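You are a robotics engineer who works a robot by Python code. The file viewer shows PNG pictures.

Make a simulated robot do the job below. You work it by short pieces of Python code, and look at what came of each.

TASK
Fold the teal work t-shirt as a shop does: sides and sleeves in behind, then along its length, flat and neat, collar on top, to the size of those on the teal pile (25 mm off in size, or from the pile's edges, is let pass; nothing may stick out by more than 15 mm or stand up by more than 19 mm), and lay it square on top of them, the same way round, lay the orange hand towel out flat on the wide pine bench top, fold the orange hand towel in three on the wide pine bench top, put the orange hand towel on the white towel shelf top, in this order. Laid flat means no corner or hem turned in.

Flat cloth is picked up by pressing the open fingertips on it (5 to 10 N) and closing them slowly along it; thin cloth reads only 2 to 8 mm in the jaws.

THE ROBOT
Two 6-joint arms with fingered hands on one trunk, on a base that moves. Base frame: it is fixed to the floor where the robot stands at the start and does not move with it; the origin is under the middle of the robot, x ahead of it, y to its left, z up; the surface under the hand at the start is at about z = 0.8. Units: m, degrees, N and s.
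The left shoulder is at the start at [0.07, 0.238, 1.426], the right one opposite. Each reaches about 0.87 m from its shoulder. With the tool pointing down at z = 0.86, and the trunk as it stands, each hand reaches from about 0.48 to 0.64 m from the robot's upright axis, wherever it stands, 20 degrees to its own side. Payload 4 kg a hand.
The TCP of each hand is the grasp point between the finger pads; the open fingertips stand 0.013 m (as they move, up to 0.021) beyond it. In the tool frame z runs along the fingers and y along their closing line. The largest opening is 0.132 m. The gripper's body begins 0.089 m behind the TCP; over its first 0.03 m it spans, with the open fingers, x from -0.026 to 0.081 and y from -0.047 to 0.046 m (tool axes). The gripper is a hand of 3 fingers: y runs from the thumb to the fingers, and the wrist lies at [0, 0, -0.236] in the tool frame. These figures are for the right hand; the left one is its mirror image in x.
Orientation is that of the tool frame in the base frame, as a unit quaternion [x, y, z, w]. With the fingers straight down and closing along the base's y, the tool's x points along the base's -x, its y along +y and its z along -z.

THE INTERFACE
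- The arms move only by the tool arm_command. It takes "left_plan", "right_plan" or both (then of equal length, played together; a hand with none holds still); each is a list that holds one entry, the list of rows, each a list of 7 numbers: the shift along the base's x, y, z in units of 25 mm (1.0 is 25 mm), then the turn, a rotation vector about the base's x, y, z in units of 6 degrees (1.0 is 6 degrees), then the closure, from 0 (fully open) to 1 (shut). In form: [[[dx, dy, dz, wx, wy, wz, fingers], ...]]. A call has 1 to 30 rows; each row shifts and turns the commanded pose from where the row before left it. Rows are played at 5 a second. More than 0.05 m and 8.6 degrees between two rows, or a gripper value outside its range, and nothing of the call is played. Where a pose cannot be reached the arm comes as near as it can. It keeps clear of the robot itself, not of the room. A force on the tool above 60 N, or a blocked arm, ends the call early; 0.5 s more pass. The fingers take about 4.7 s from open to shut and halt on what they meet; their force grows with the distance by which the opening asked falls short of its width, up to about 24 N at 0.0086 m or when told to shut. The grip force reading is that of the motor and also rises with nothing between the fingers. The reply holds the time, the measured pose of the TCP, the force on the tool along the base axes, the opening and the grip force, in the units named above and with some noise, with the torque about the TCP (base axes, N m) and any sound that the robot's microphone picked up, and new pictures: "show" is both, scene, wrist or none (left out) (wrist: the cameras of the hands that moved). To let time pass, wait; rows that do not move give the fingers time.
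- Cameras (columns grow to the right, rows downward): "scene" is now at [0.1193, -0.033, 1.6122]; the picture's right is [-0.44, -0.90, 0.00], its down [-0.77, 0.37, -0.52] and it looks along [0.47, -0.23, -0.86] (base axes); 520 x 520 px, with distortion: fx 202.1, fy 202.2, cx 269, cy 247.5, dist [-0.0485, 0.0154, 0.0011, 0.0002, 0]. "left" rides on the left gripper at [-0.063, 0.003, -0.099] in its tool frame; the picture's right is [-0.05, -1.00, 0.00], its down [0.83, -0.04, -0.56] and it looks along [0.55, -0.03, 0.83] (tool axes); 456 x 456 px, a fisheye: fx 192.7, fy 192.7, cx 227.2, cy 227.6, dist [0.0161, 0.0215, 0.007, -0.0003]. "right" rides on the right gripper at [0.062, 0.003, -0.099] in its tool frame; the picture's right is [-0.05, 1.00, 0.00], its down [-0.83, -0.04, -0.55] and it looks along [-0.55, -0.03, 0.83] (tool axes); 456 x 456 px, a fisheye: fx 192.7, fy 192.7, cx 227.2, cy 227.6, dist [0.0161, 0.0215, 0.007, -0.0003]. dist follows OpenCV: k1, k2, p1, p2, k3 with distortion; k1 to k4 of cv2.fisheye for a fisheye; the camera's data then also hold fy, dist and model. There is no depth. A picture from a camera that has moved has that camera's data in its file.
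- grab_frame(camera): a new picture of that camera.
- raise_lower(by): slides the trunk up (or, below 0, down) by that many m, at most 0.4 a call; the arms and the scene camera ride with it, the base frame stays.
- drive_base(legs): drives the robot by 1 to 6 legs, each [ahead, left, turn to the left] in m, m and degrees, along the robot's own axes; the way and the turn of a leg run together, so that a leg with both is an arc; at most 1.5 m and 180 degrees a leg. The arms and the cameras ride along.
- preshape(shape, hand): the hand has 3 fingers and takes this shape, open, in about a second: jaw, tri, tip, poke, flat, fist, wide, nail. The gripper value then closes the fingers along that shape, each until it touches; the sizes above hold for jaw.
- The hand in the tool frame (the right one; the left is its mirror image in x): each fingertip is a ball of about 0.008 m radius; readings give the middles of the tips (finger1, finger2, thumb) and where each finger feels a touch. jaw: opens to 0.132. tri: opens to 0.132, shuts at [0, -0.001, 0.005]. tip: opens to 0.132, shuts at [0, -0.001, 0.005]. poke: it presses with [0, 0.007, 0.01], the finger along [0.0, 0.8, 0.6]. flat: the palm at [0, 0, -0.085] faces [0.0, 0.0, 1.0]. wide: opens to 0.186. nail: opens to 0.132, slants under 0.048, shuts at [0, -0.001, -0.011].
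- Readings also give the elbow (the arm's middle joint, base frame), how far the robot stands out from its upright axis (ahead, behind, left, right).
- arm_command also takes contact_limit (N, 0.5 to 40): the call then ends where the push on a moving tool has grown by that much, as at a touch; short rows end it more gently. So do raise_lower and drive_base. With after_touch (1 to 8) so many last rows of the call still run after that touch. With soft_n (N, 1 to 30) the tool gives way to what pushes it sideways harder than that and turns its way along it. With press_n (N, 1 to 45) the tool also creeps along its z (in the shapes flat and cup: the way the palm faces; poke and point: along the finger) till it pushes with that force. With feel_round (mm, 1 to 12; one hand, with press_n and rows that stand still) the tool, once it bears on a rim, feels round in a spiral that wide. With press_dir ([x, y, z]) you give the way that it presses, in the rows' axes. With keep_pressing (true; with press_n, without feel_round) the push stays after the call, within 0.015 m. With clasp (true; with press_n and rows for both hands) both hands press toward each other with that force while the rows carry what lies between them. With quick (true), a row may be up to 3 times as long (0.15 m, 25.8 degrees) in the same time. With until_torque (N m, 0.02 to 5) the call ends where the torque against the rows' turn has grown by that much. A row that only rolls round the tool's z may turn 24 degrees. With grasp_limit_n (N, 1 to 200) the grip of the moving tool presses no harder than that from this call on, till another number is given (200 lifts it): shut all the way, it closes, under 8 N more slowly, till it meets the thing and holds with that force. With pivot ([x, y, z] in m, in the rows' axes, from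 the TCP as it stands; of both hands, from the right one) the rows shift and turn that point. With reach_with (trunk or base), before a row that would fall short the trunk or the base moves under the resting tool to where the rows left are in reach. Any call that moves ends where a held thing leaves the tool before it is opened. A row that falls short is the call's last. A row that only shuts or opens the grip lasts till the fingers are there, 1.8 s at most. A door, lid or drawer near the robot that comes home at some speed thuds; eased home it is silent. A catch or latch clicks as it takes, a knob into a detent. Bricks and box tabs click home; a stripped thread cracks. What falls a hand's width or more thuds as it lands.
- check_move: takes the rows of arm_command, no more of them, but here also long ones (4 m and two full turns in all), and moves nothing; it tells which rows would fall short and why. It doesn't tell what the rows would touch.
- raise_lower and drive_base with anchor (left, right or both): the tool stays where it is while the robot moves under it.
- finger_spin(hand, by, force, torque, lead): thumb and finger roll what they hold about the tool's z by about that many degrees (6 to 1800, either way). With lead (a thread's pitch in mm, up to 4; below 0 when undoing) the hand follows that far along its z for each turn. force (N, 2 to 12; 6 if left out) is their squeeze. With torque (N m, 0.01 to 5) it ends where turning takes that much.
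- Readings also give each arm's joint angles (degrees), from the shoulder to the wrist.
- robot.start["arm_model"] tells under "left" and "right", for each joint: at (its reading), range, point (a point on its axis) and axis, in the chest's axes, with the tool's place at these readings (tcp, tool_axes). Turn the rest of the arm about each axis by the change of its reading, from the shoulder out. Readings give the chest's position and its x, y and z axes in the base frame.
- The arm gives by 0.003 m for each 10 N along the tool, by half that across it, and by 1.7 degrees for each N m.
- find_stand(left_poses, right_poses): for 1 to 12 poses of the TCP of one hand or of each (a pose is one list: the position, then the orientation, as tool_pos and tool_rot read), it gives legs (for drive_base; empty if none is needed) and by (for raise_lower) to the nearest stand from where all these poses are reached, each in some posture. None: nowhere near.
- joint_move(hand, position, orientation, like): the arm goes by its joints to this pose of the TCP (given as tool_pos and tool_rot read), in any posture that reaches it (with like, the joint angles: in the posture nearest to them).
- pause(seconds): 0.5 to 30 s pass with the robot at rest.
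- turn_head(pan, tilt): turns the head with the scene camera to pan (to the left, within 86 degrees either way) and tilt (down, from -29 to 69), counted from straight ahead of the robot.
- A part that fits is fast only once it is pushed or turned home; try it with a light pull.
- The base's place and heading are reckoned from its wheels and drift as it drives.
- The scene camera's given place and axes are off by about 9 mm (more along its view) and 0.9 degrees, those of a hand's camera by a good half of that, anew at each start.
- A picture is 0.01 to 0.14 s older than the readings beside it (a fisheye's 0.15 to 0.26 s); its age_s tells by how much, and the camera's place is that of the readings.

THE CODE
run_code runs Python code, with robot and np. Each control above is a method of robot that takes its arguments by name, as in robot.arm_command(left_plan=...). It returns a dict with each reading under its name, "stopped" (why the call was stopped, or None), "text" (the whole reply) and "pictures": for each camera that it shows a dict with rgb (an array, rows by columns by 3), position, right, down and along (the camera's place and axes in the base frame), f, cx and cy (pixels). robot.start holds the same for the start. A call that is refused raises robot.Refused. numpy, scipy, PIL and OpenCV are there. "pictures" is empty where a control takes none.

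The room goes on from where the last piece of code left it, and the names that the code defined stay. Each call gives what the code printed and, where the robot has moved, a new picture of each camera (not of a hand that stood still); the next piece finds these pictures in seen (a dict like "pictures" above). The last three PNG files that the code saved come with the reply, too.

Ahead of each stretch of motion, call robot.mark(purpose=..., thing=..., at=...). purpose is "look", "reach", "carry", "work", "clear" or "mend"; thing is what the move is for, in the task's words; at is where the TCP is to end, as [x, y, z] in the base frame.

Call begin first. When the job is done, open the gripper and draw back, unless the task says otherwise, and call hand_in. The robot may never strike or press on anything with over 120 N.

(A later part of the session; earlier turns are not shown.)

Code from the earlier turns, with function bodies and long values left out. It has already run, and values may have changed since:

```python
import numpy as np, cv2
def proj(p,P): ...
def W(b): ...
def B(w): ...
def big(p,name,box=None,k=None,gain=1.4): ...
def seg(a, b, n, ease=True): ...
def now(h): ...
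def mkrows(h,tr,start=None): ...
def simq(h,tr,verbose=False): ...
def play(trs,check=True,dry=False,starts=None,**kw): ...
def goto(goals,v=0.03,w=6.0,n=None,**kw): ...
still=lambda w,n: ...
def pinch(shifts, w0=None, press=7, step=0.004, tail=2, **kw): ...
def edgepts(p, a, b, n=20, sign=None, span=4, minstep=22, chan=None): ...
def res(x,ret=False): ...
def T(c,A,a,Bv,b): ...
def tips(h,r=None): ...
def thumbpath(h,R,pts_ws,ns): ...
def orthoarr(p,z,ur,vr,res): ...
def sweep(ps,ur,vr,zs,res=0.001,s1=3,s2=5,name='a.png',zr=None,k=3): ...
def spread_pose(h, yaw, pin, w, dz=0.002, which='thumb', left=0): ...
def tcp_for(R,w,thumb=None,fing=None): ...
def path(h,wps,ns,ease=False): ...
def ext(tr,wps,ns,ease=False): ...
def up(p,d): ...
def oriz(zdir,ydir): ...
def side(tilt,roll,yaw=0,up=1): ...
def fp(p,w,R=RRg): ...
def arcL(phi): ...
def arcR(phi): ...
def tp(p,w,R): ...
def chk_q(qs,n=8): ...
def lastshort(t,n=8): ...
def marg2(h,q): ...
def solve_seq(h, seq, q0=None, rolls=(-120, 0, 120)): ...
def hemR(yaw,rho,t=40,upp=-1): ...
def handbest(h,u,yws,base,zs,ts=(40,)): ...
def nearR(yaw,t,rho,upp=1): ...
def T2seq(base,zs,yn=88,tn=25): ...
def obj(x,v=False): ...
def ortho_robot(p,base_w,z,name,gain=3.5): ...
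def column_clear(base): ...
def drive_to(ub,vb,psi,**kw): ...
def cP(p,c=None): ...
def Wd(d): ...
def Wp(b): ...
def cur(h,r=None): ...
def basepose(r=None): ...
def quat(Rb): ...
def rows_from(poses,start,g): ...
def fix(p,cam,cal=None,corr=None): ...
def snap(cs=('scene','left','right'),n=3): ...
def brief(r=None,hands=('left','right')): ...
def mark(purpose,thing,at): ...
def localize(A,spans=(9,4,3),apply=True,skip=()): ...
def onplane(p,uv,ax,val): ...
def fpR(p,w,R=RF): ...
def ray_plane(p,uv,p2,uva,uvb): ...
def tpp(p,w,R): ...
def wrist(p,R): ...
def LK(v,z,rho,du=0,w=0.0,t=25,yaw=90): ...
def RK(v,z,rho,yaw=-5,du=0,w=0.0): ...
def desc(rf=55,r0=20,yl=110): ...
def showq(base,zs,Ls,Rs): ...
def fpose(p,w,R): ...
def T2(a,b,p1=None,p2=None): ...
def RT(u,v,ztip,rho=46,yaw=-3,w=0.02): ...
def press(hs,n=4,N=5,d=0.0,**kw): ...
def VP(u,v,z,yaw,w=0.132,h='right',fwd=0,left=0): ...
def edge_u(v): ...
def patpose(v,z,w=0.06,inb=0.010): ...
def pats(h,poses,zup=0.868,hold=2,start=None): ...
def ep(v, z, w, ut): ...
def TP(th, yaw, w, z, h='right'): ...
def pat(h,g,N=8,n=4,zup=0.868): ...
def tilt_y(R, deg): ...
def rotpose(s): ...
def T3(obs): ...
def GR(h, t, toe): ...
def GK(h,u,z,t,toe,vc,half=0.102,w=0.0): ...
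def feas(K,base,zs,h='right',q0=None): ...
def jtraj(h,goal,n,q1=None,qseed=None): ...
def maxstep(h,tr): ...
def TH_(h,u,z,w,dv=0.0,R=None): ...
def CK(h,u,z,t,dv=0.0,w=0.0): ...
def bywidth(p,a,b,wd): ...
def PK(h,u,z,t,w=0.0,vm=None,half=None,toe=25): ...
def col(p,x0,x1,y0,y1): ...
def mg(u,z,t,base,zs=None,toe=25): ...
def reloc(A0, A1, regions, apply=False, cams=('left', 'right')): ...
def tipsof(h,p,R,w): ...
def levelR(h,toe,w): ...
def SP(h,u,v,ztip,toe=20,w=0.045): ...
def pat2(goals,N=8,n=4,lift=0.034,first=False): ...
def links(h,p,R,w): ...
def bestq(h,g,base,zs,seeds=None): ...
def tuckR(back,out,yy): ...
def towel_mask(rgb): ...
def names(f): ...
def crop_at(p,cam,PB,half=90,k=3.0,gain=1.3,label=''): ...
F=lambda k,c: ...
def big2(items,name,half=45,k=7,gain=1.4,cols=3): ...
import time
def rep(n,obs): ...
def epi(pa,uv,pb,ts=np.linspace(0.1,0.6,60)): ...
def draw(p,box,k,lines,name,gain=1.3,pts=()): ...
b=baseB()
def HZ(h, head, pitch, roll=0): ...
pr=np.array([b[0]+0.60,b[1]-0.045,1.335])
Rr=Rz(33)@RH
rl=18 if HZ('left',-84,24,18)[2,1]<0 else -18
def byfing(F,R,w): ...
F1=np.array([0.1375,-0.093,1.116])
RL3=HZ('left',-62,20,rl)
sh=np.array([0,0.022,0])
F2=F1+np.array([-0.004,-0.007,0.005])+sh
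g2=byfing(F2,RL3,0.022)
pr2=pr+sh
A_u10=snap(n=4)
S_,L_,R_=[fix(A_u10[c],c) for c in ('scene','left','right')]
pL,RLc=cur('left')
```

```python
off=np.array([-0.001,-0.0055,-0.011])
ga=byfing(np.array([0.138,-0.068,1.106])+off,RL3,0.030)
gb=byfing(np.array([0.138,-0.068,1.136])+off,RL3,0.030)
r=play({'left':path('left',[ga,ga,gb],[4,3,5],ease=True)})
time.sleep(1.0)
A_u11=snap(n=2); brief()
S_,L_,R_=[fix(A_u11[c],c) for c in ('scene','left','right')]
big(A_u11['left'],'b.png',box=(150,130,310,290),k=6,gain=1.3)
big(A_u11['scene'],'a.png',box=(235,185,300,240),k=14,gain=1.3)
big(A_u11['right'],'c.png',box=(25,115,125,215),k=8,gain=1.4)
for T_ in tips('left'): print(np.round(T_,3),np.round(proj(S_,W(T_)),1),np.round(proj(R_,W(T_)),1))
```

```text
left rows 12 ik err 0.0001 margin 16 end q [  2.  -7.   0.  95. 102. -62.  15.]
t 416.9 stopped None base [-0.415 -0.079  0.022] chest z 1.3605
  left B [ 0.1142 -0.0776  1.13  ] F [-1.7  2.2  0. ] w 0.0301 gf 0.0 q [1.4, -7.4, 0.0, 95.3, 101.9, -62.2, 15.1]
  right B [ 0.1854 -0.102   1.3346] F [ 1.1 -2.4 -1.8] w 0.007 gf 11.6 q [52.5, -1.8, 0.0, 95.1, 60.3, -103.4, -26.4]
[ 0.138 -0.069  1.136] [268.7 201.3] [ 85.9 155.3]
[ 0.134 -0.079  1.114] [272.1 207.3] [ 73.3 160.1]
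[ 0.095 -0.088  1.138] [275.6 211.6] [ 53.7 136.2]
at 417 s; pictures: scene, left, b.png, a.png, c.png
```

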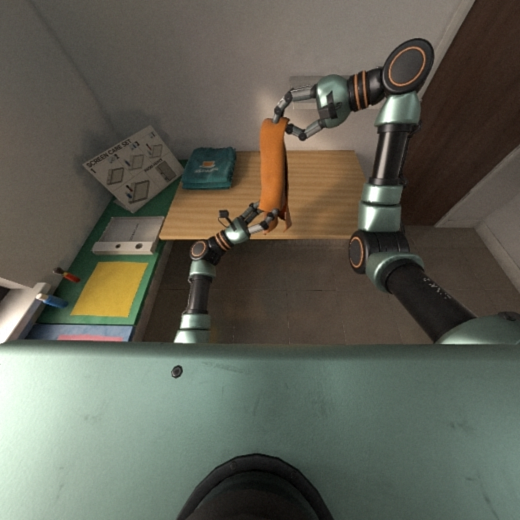

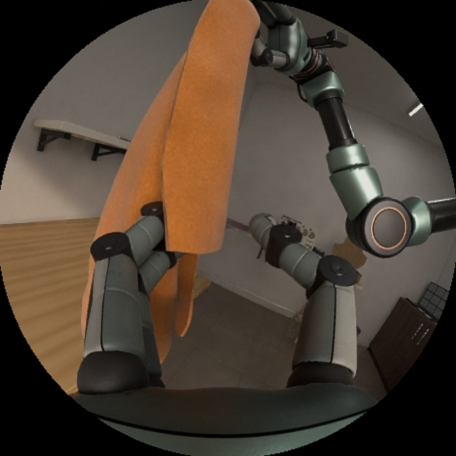

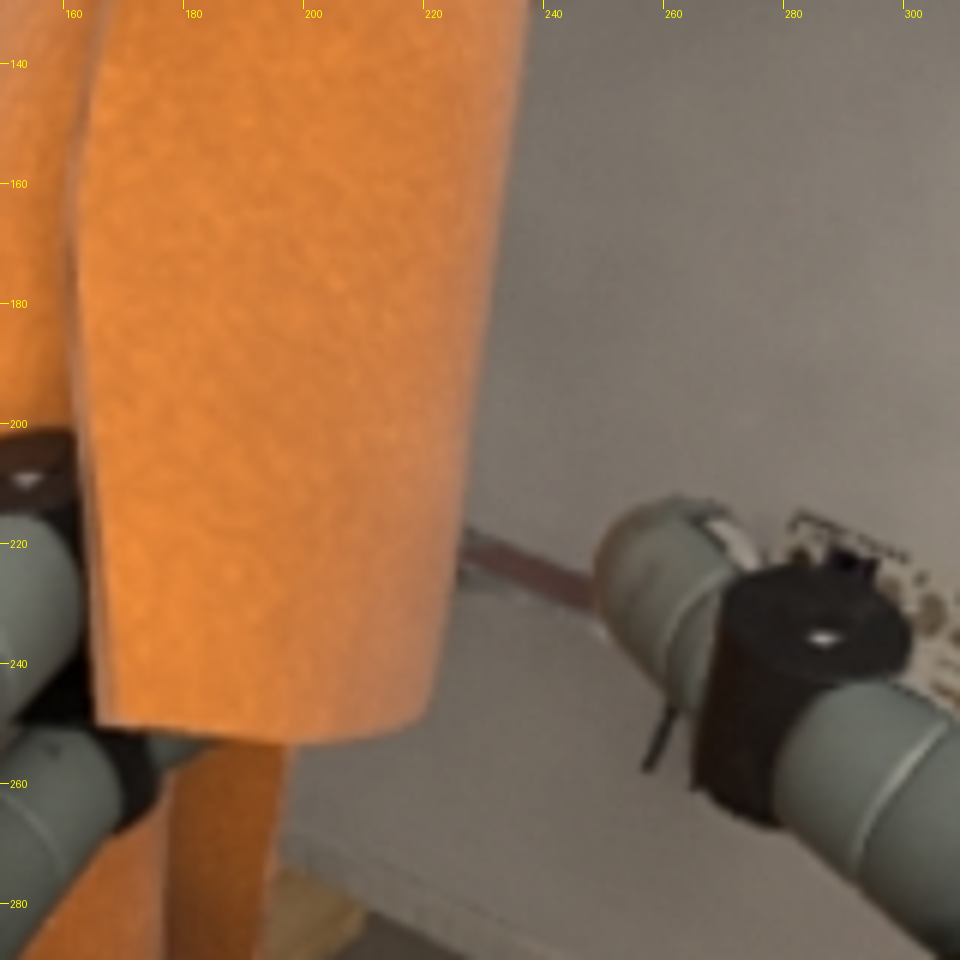

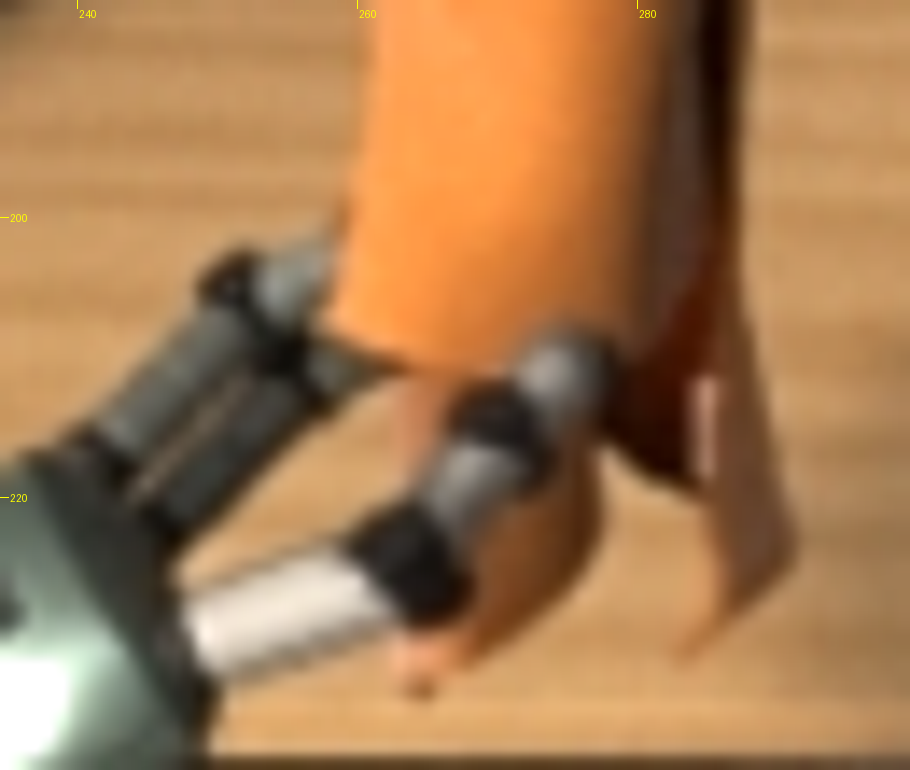

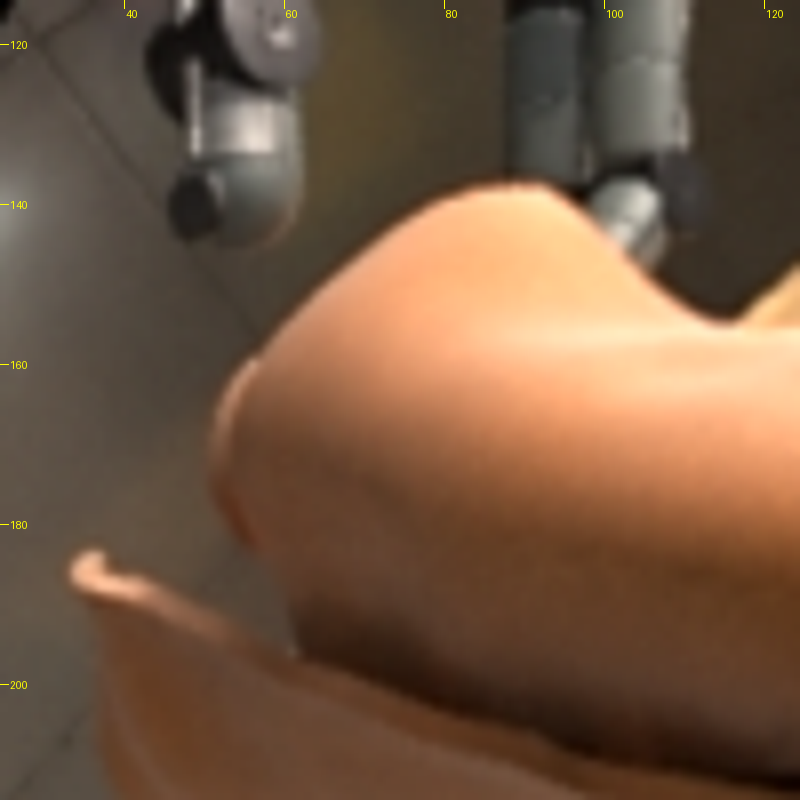

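```python
X,e=T3([(L_,(166,250)),(S_,(258,207.3))]); pL,RLc=cur('left'); print(X,e,np.round(RLc.T@(X-pL)*1000,1))
RL4=HZ('left',-72,20,rl)
Fc=np.array([0.138,-0.068,1.136])+off+np.array([0.001,0.013,0.003])
gc=byfing(Fc,RL4,0.022)
gd=byfing(Fc+np.array([-0.004,0,0]),RL4,0.004); ge=(gd[0],RL4,0.0)
r=play({'left':path('left',[gc,gd,ge,ge],[3,4,1,2])},grasp_limit_n=12)
A_u12=snap(n=2); brief()
S_,L_,R_=[fix(A_u12[c],c) for c in ('scene','left','right')]
big(A_u12['left'],'b.png',box=(150,130,310,290),k=6,gain=1.3)
big(A_u12['scene'],'a.png',box=(235,185,300,240),k=14,gain=1.3)
big(A_u12['right'],'c.png',box=(25,105,125,205),k=8,gain=1.4)
```

```text
[ 0.1254 -0.0372  1.1195] [3.1 3.1] [ -9.7  27.3 -32.2]
left rows 10 ik err 0.0 margin 18 end q [ 10.  -1.   0.  85. 108. -71.  17.]
t 419.8 stopped None base [-0.415 -0.079  0.022] chest z 1.3605
  left B [ 0.1231 -0.0582  1.129 ] F [-1.   2.3  0.5] w 0.0051 gf 12.3 q [9.4, -1.1, 0.0, 86.1, 108.2, -71.3, 16.6]
  right B [ 0.1854 -0.1017  1.3346] F [ 1.1 -2.6 -1.7] w 0.007 gf 12.1 q [52.5, -1.8, 0.0, 95.1, 60.3, -103.4, -26.4]
at 420 s; pictures: scene, left, b.png, a.png, c.png
```

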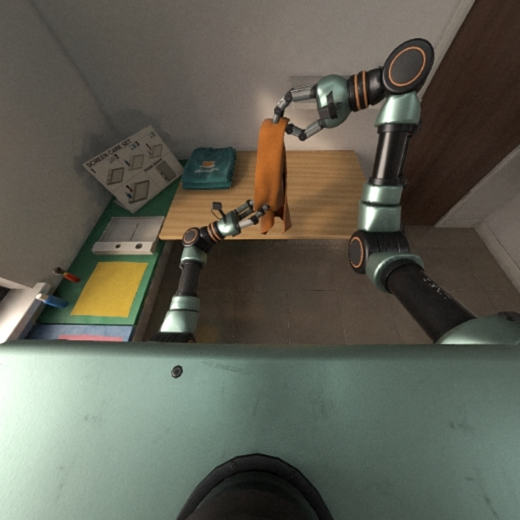

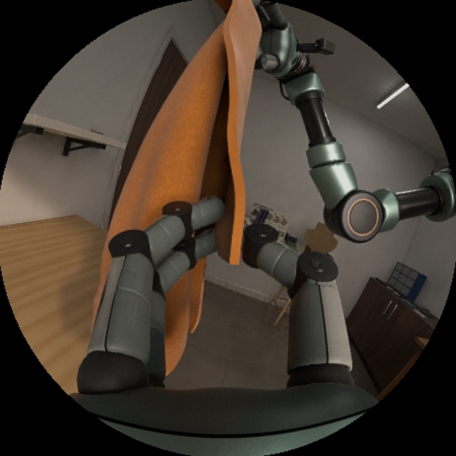

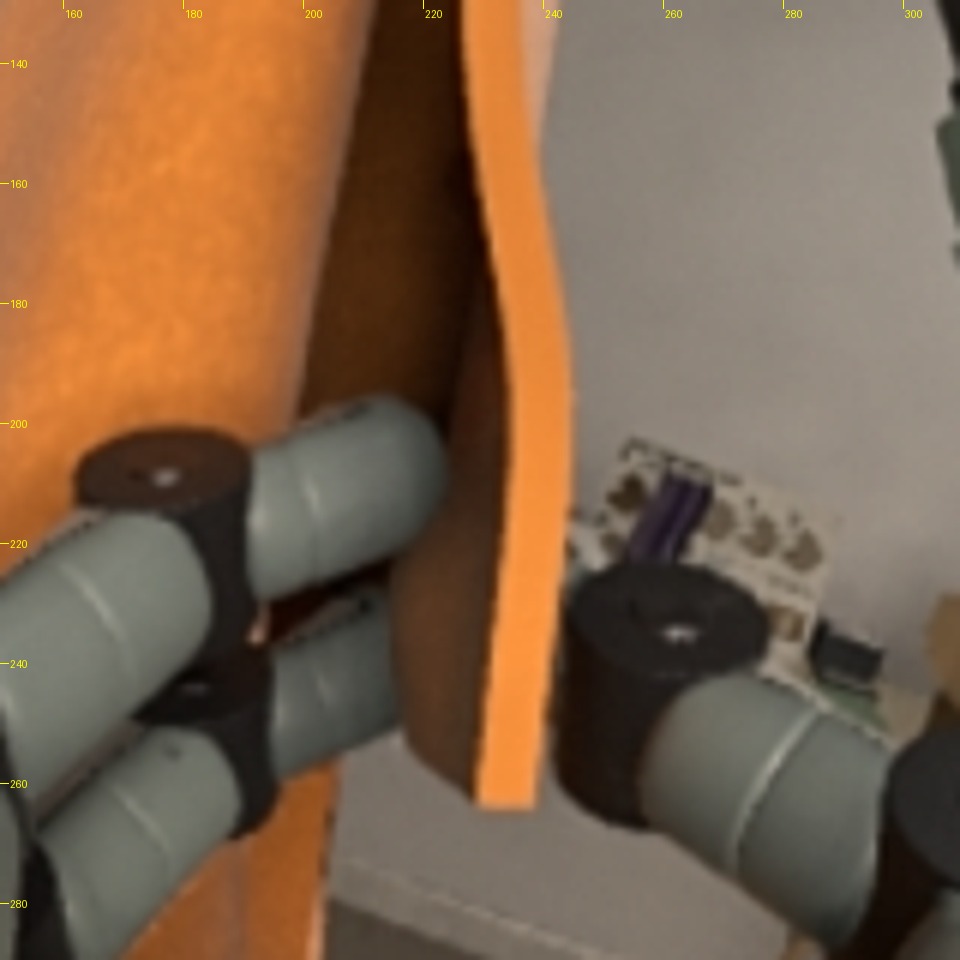

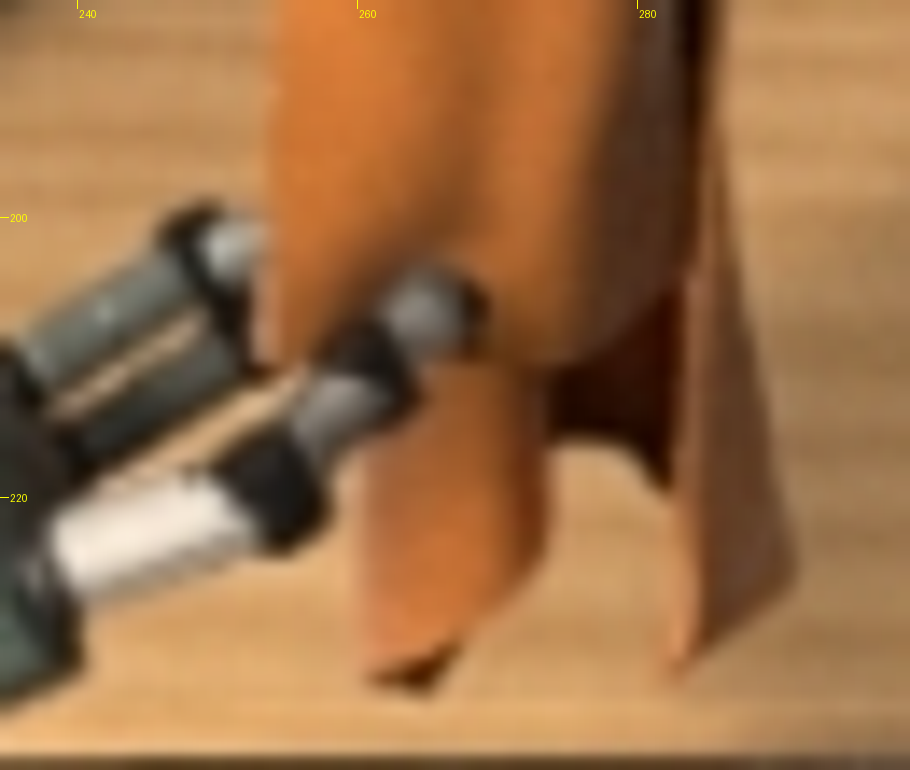

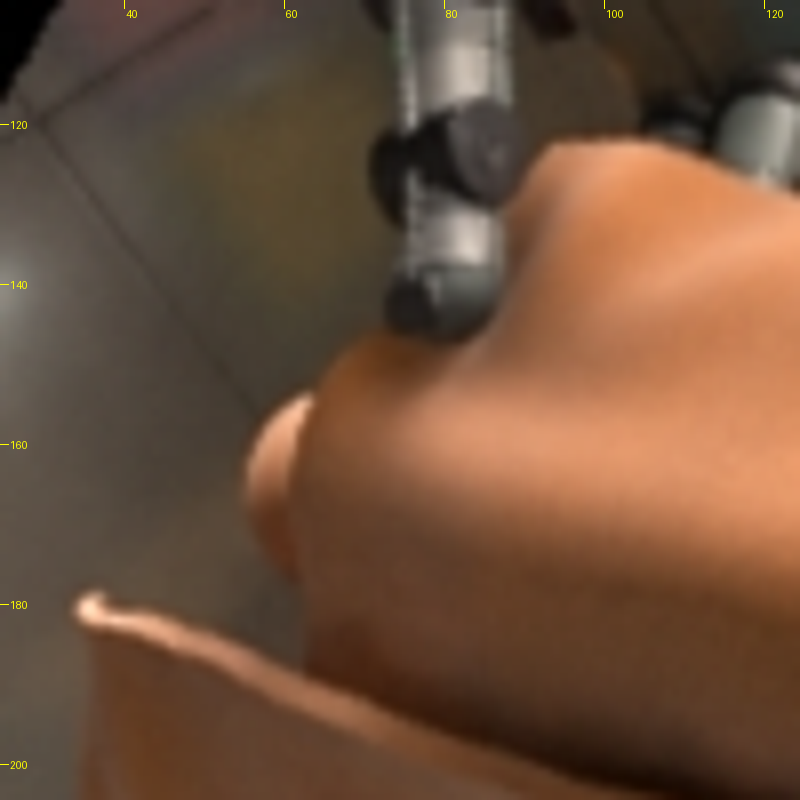

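```python
for d in (0.56,0.60,0.63):
  for z,t,toe in ((1.22,50,30),(1.22,55,40),(1.26,45,30),(1.26,50,40),(1.30,40,35),(1.30,50,50),(1.18,60,35)):
    pl=np.array([b[0]+d,b[1]+0.07,z])
    o=[bestq('right',(pl+np.array([-0.02,-0.06,-0.24]),HZ('right',hd,pt),0.04),b,1.36)[0] for hd,pt in ((60,0),(75,0),(90,0),(60,20),(75,20),(90,20))]
    print(d,z,t,toe,bestq('left',(pl,GR('left',t,toe),0),b,1.36),o)
print(np.round(now('left')[1],2),np.round(now('right')[1],2),np.round(GR('left',48,35),2))
```

```text
0.56 1.22 50 30 (-17, [34.0, -18.0, 0.0, 120.0, 12.0, -115.0, -7.0]) [7, 19, 26, 7, 22, -31]
0.56 1.22 55 40 (-14, [37.0, -7.0, 0.0, 113.0, 34.0, -115.0, 2.0]) [7, 19, 26, 7, 22, -31]
0.56 1.26 45 30 (-23, [37.0, -19.0, 0.0, 122.0, 11.0, -115.0, -8.0]) [5, 18, 26, 5, 16, 12]
0.56 1.26 50 40 (-20, [41.0, -7.0, 0.0, 116.0, 34.0, -115.0, 2.0]) [5, 18, 26, 5, 16, 12]
0.56 1.3 40 35 (-19, [41.0, -13.0, 0.0, 122.0, 22.0, -115.0, -5.0]) [2, 17, 26, 2, 14, 22]
0.56 1.3 50 50 (1, [47.0, 0.0, 0.0, 109.0, 53.0, -114.0, 6.0]) [2, 17, 26, 2, 14, 22]
0.56 1.18 60 35 (-20, [34.0, -10.0, 0.0, 112.0, 25.0, -115.0, 0.0]) [9, 20, 13, 10, -22, -56]
0.6 1.22 50 30 (-1, [38.0, -14.0, 0.0, 111.0, 15.0, -111.0, -6.0]) [9, 24, 3, 12, -18, -58]
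0.6 1.22 55 40 (4, [42.0, -5.0, 0.0, 104.0, 35.0, -111.0, -1.0]) [9, 24, 3, 12, -18, -58]
0.6 1.26 45 30 (-2, [41.0, -15.0, 0.0, 113.0, 14.0, -112.0, -6.0]) [7, 22, 26, 7, 24, -33]
0.6 1.26 50 40 (3, [44.0, -6.0, 0.0, 106.0, 34.0, -112.0, -1.0]) [7, 22, 26, 7, 24, -33]
0.6 1.3 40 35 (4, [45.0, -11.0, 0.0, 114.0, 24.0, -111.0, -5.0]) [5, 21, 26, 5, 21, 0]
0.6 1.3 50 50 (5, [51.0, 0.0, 0.0, 100.0, 51.0, -110.0, 0.0]) [5, 21, 26, 5, 21, 0]
0.6 1.18 60 35 (3, [39.0, -8.0, 0.0, 102.0, 27.0, -112.0, -1.0]) [11, 27, -34, -14, -44, -82]
0.63 1.22 50 30 (7, [41.0, -12.0, 0.0, 104.0, 17.0, -107.0, -5.0]) [11, 29, -31, 11, -38, -77]
0.63 1.22 55 40 (8, [45.0, -5.0, 0.0, 96.0, 34.0, -107.0, -3.0]) [11, 29, -31, 11, -38, -77]
0.63 1.26 45 30 (6, [44.0, -13.0, 0.0, 106.0, 16.0, -107.0, -6.0]) [9, 28, -3, 13, -13, -55]
0.63 1.26 50 40 (7, [48.0, -5.0, 0.0, 99.0, 34.0, -108.0, -3.0]) [9, 28, -3, 13, -13, -55]
0.63 1.3 40 35 (9, [47.0, -9.0, 0.0, 107.0, 25.0, -106.0, -6.0]) [7, 26, 25, 9, 27, -33]
0.63 1.3 50 50 (8, [54.0, 0.0, 0.0, 92.0, 49.0, -107.0, -3.0]) [7, 26, 25, 9, 27, -33]
0.63 1.18 60 35 (7, [43.0, -7.0, 0.0, 94.0, 27.0, -108.0, -2.0]) [15, -3, -50, -34, -62, -90]
[[-0.19  0.94  0.29]
 [-0.4   0.19 -0.89]
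 [-0.89 -0.29  0.34]] [[-0.94  0.22  0.26]
 [ 0.33  0.39  0.86]
 [ 0.09  0.89 -0.44]] [[ 0.51  0.69  0.52]
 [ 0.82 -0.2  -0.54]
 [-0.27  0.7  -0.66]]
at 420 s; pictures: none, as the robot has not moved
```

```python
def rb(d,v,z): return np.array([b[0]+d,b[1]+v,z])
def arc_pair(pl0,pr0,pl1,pr1,n,r1,bul=0.0):
    # midpoint moves straight, the line between the hands swings over the side in the v-z plane
    m0,m1=(pl0+pr0)/2,(pl1+pr1)/2; d0,d1=pl0-pr0,pl1-pr1
    a0,a1=np.arctan2(d0[2],d0[1]),np.arctan2(d1[2],d1[1]); q0,q1=np.hypot(d0[1],d0[2]),np.hypot(d1[1],d1[2])
    o=[]
    for s in np.arange(1,n+1)/n:
        s=0.6*s+0.4*(3*s*s-2*s**3)
        a=a0+(a1-a0)*s; q=q0+(q1-q0)*s; d=np.array([d0[0]+(d1[0]-d0[0])*s,q*np.cos(a),q*np.sin(a)]); m=m0+(m1-m0)*s
        o.append((m+d/2,m-d/2,s))
    return o
from scipy.spatial.transform import Rotation as Rot_, Slerp
def sl(Ra,Rb,s): return Rot_.from_rotvec(s*Rot_.from_matrix(Rb@Ra.T).as_rotvec()).as_matrix()@Ra
pl0,RL0,_=now('left'); pr0,RR0,_=now('right')
pl1=rb(0.60,0.08,1.30); pr1=rb(0.585,0.0,1.11); RL1=GR('left',42,42); RR1=HZ('right',78,5)
o=arc_pair(pl0,pr0,pl1,pr1,18,None)
trL=[(a,sl(RL0,RL1,s),0.0) for a,c_,s in o]; trR=[(c_,sl(RR0,RR1,s),0.0) for a,c_,s in o]
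print([round(float(np.linalg.norm(a-c_)),3) for a,c_,s in o]); print(maxstep('left',trL),maxstep('right',trR))
play({'left':trL,'right':trR},dry=True)
```

```text
[0.218, 0.217, 0.216, 0.215, 0.214, 0.213, 0.211, 0.21, 0.209, 0.209, 0.208, 0.208, 0.207, 0.207, 0.207, 0.207, 0.207, 0.207]
(np.float64(0.017), np.float64(6.7)) (np.float64(0.02), np.float64(5.9))
left rows 18 ik err 0.0 margin 6 end q [  46.   -2.    0.  109.   39. -109.   -2.]
right rows 18 ik err 0.0002 margin 13 end q [ 23.  -1.   0.  75.  93. -77.   7.]
at 420 s; pictures: scene
```

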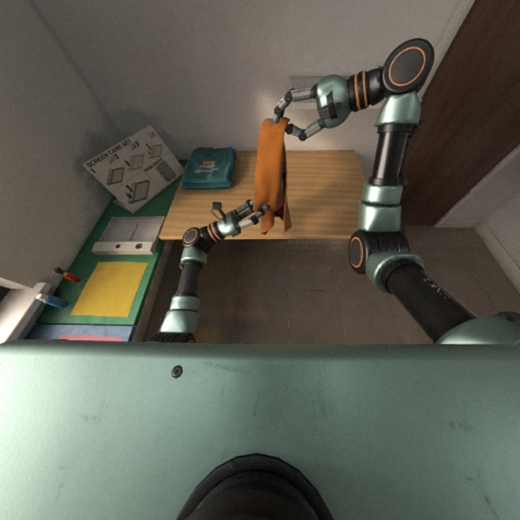

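```python
mark('work','orange hand towel',pl1)
r=play({'left':trL[:10],'right':trR[:10]})
A_u13=snap(n=1); brief()
big(A_u13['scene'],'a.png',box=(180,100,360,280),k=6,gain=1.3)
big(A_u13['left'],'b.png',k=2,gain=1.3)
big(A_u13['right'],'c.png',k=2,gain=1.3)
```

```text
left rows 10 ik err 0.0 margin 24 end q [ 29.  21.   0. 101.  87. -83.  15.]
right rows 10 ik err 0.0 margin 13 end q [ 34.  12.   0.  85.  90. -88.  -5.]
t 422.5 stopped None base [-0.415 -0.079  0.022] chest z 1.3605
  left B [0.1586 0.047  1.2239] F [-0.6  1.9 -0.6] w 0.0051 gf 12.4 q [28.5, 21.0, 0.0, 101.4, 87.1, -82.7, 15.7]
  right B [ 0.1773 -0.1601  1.2085] F [ 1.  -2.7 -1.6] w 0.0067 gf 12.2 q [33.8, 11.8, 0.0, 86.2, 89.6, -88.4, -4.6]
at 424 s; pictures: scene, right, left, a.png, b.png, c.png
```

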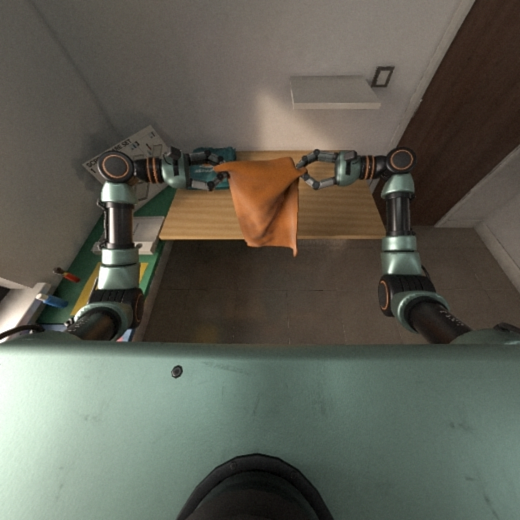

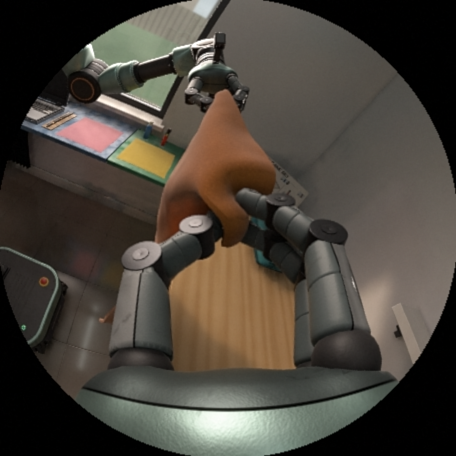

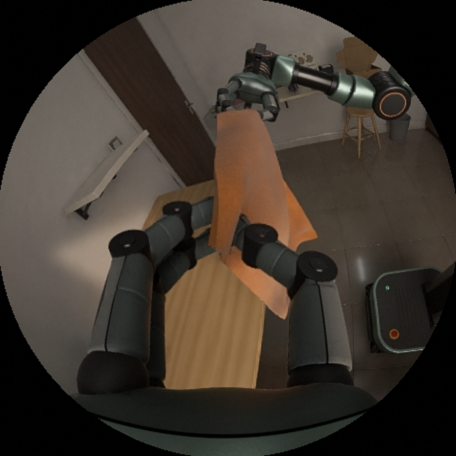

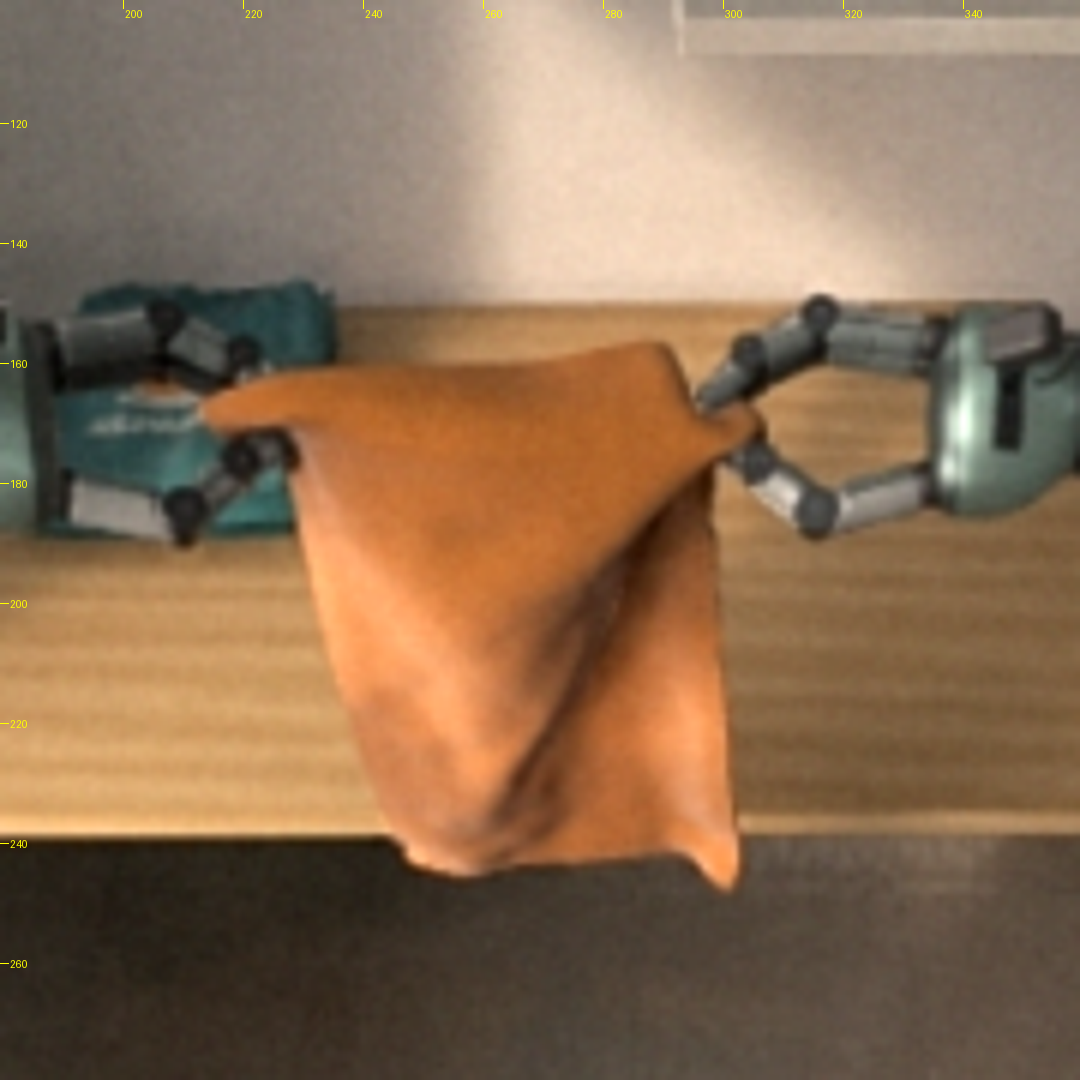

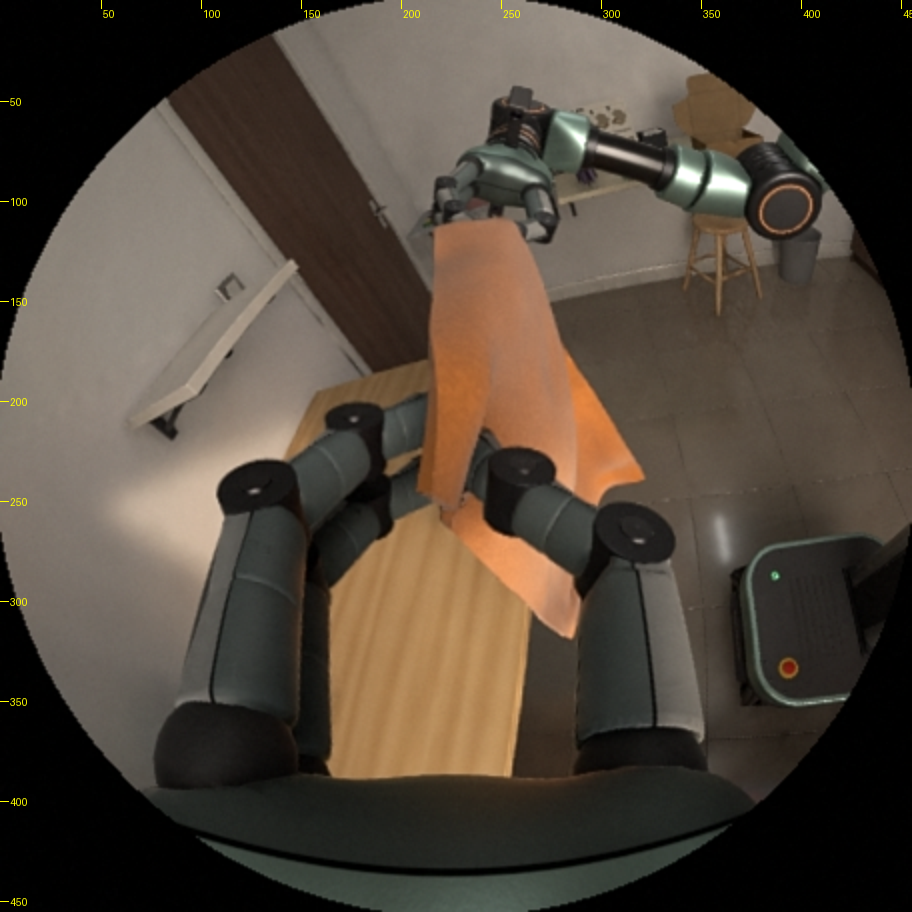

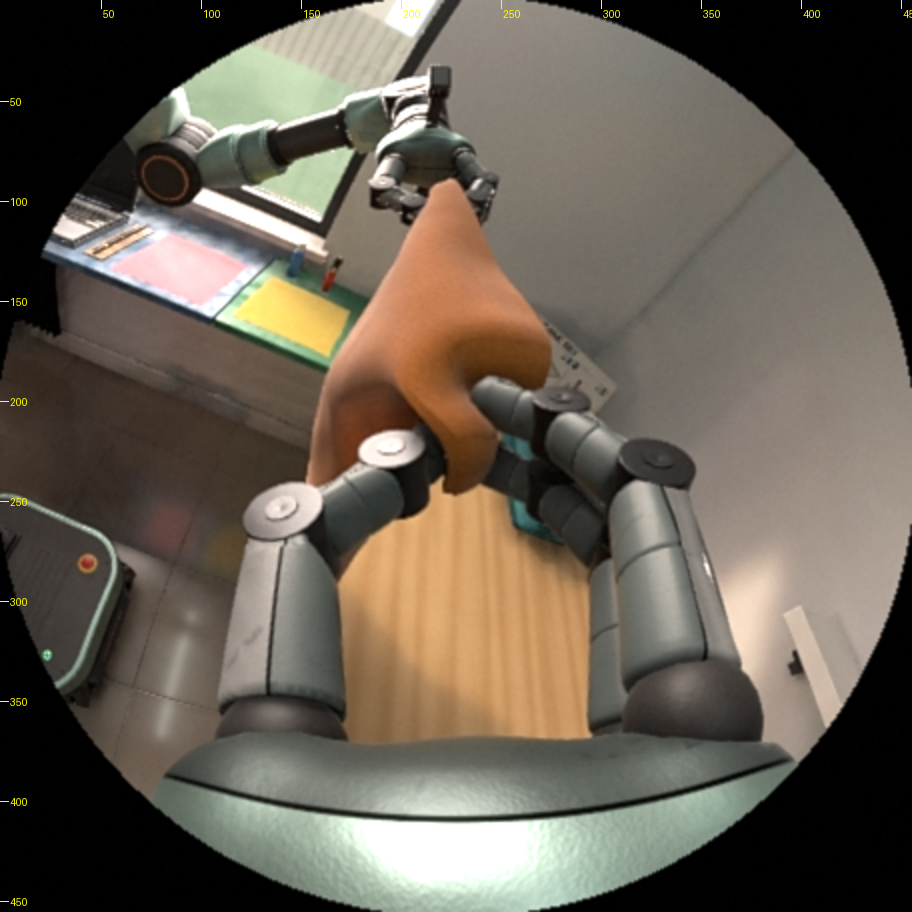

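```python
pe,Re,_=trR[-1]
back=(pe-0.07*Re[:,2]+np.array([0,0,-0.03]),HZ('right',78,12),0.044)
tR=trR[10:]+seg(trR[-1],(pe+np.array([0,0,-0.005]),Re,0.03),5,ease=False)
tR=ext(tR,[back],[5],ease=True)
tL=trL[10:]+[trL[-1]]*10
r=play({'left':tL,'right':tR})
time.sleep(2.5)
A_u14=snap(n=1); brief()
big(A_u14['scene'],'a.png',box=(190,100,370,280),k=6,gain=1.3)
big(A_u14['left'],'b.png',k=2,gain=1.3)
big(A_u14['right'],'c.png',box=(80,0,380,330),k=3.5,gain=1.3)
```

```text
left rows 18 ik err 0.0 margin 6 end q [  46.   -2.    0.  109.   39. -109.   -2.]
right rows 18 ik err 0.0002 margin 22 end q [ 21.   7.   0.  65. 109. -82.  -6.]
t 431.5 stopped None base [-0.415 -0.079  0.022] chest z 1.3605
  left B [0.1857 0.001  1.3003] F [-0.9  1.5 -1.1] w 0.0048 gf 11.8 q [46.3, -2.6, 0.0, 110.3, 38.9, -109.2, -1.8]
  right B [ 0.1557 -0.147   1.0746] F [ 0.9 -2.8 -0.9] w 0.0435 gf 0.0 q [20.2, 7.0, 0.0, 66.7, 109.4, -81.5, -5.3]
at 436 s; pictures: scene, right, left, a.png, b.png, c.png
```

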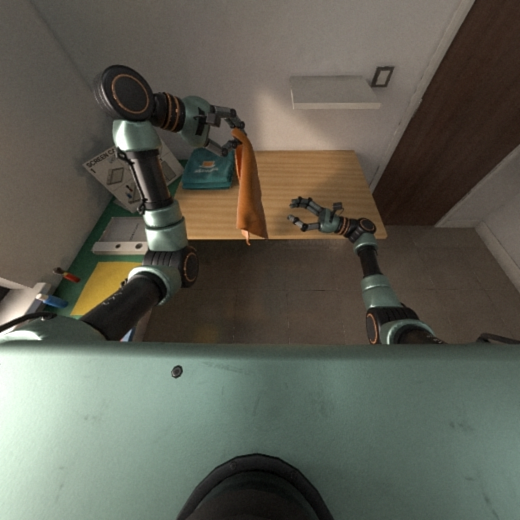

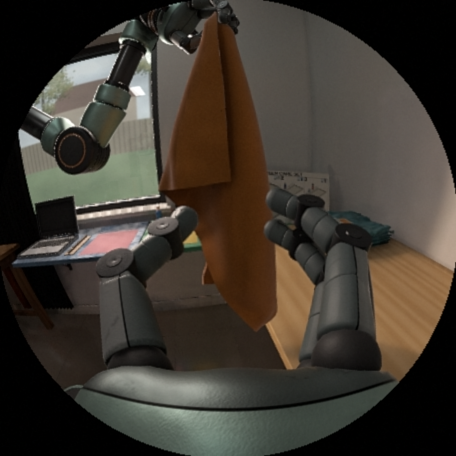

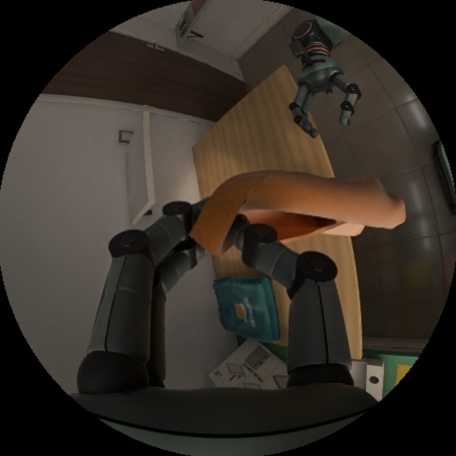

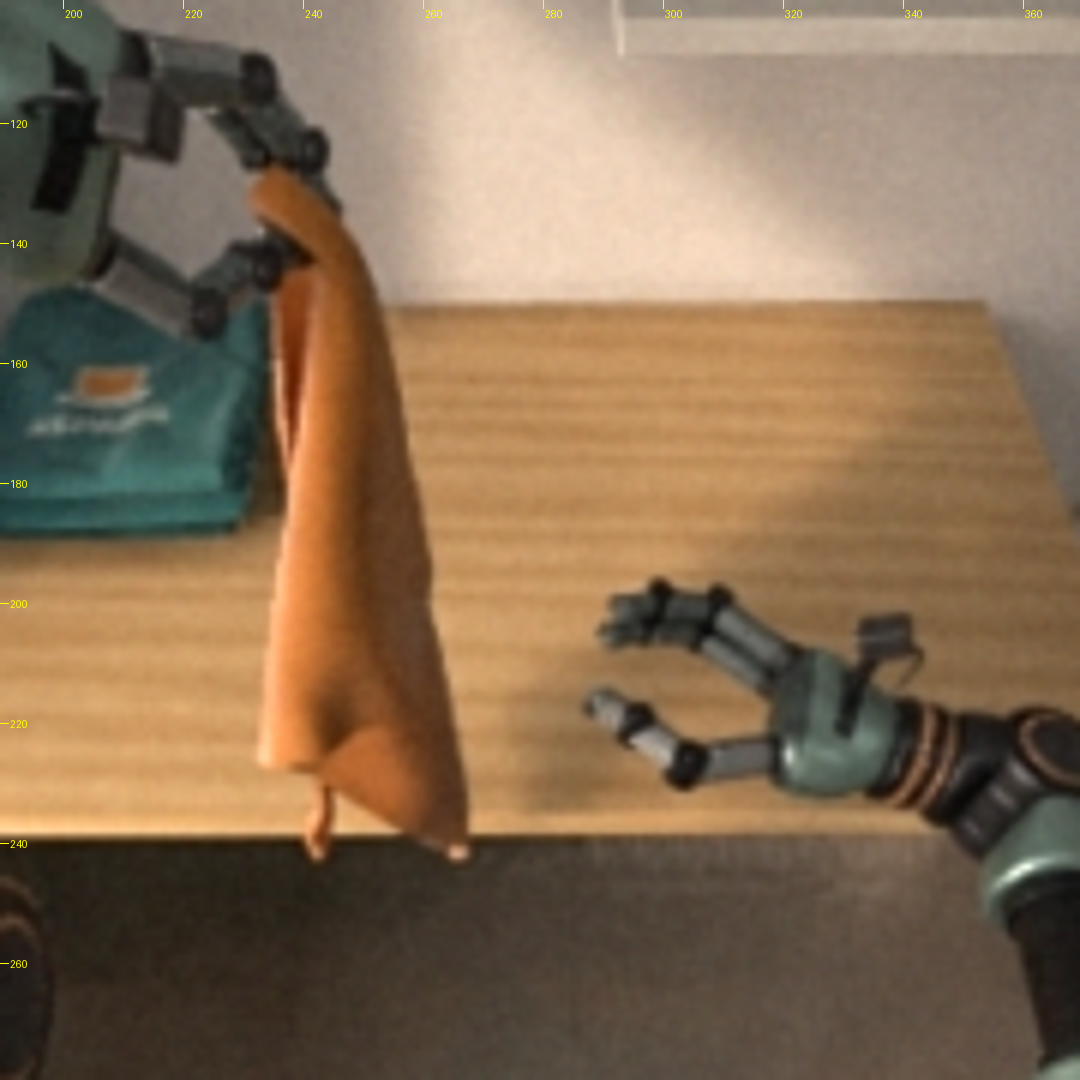

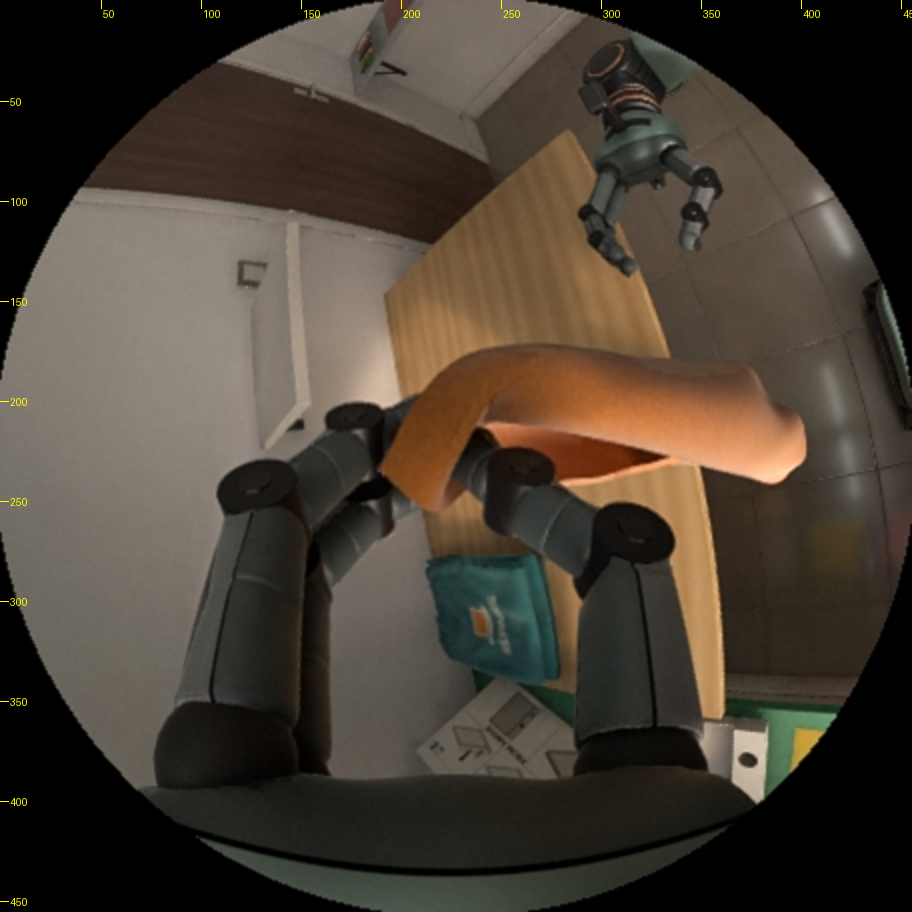

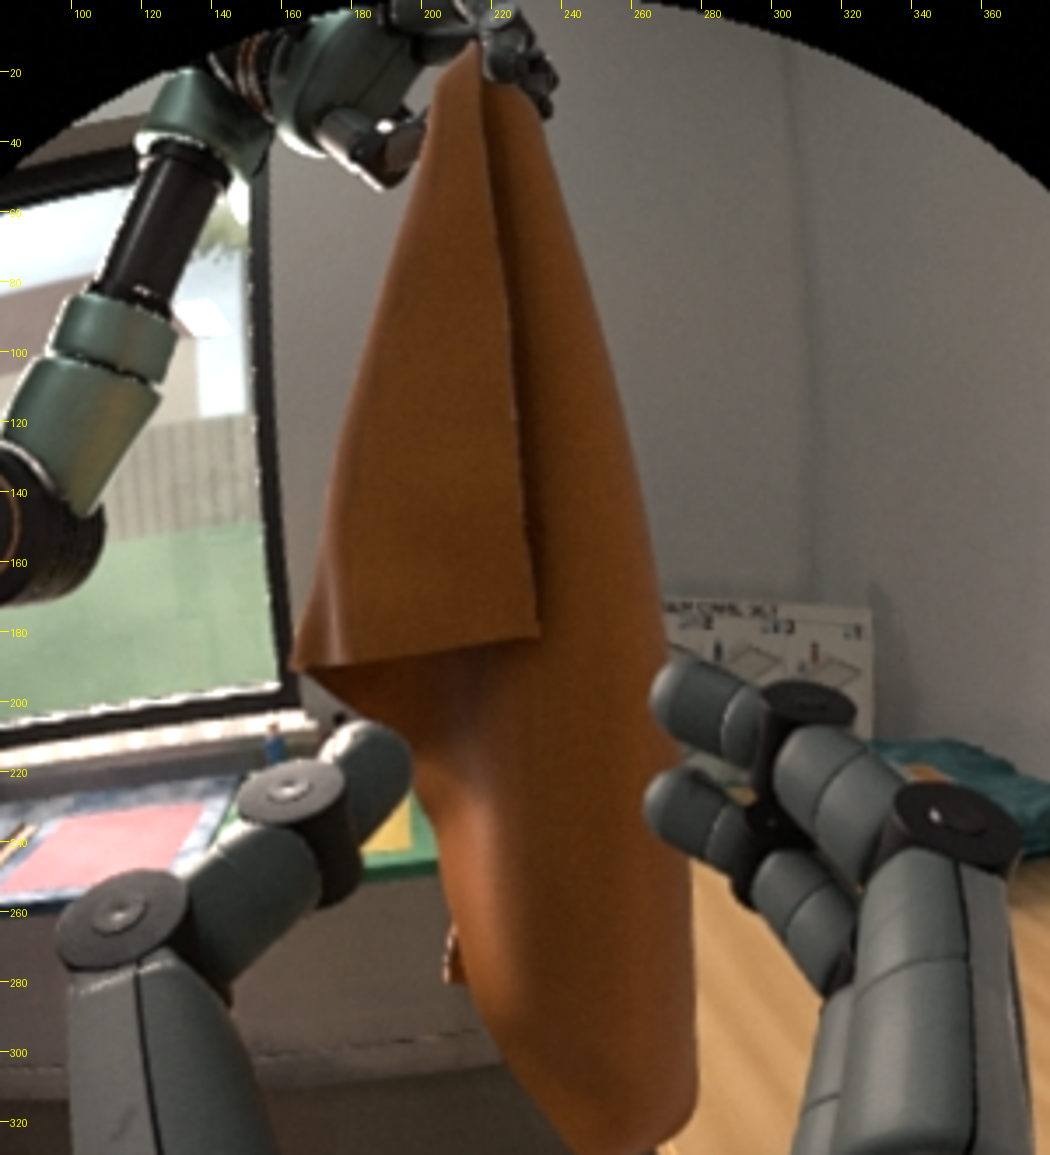

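```python
A_u14=snap(n=6)
S_,L_,R_=[fix(A_u14[c],c) for c in ('scene','left','right')]
big(A_u14['scene'],'a.png',box=(225,190,280,250),k=16,gain=1.5)
big(A_u14['right'],'b.png',box=(150,120,290,260),k=7,gain=2.2)
big(A_u14['left'],'c.png',box=(300,160,420,260),k=8,gain=1.5)
fs=[(233.5,181.5),(163,190),(178,189.5)]
for f in fs:
    e=epi(R_,f,S_,np.arange(0.17,0.30,0.02)); e2=epi(R_,f,L_,np.arange(0.17,0.30,0.02)); print(f,np.round(e,1).tolist(),'\n   ',np.round(e2,1).tolist())
print(np.round(B(R_['position']),3))
```

```text
(233.5, 181.5) [[276.9, 204.4], [270.9, 204.0], [265.0, 203.7], [259.2, 203.4], [253.4, 203.1], [247.8, 202.8], [242.2, 202.5]] 
    [[326.9, 150.6], [329.1, 163.5], [331.1, 176.6], [332.8, 189.8], [334.2, 202.9], [335.2, 215.8], [336.0, 228.5]]
(163, 190) [[276.5, 219.5], [270.1, 220.9], [263.7, 222.3], [257.3, 223.7], [251.0, 225.1], [244.7, 226.5], [238.5, 227.9]] 
    [[364.9, 135.9], [372.3, 148.2], [379.4, 161.0], [386.2, 174.2], [392.6, 187.7], [398.5, 201.3], [404.0, 214.9]]
(178, 189.5) [[276.0, 216.6], [269.7, 217.6], [263.4, 218.7], [257.1, 219.7], [250.9, 220.7], [244.7, 221.7], [238.6, 222.8]] 
    [[357.2, 140.4], [363.5, 153.0], [369.4, 166.0], [375.0, 179.4], [380.2, 192.8], [385.0, 206.4], [389.3, 219.9]]
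[ 0.134 -0.258  1.113]
at 441 s; pictures: a.png, b.png, c.png
```

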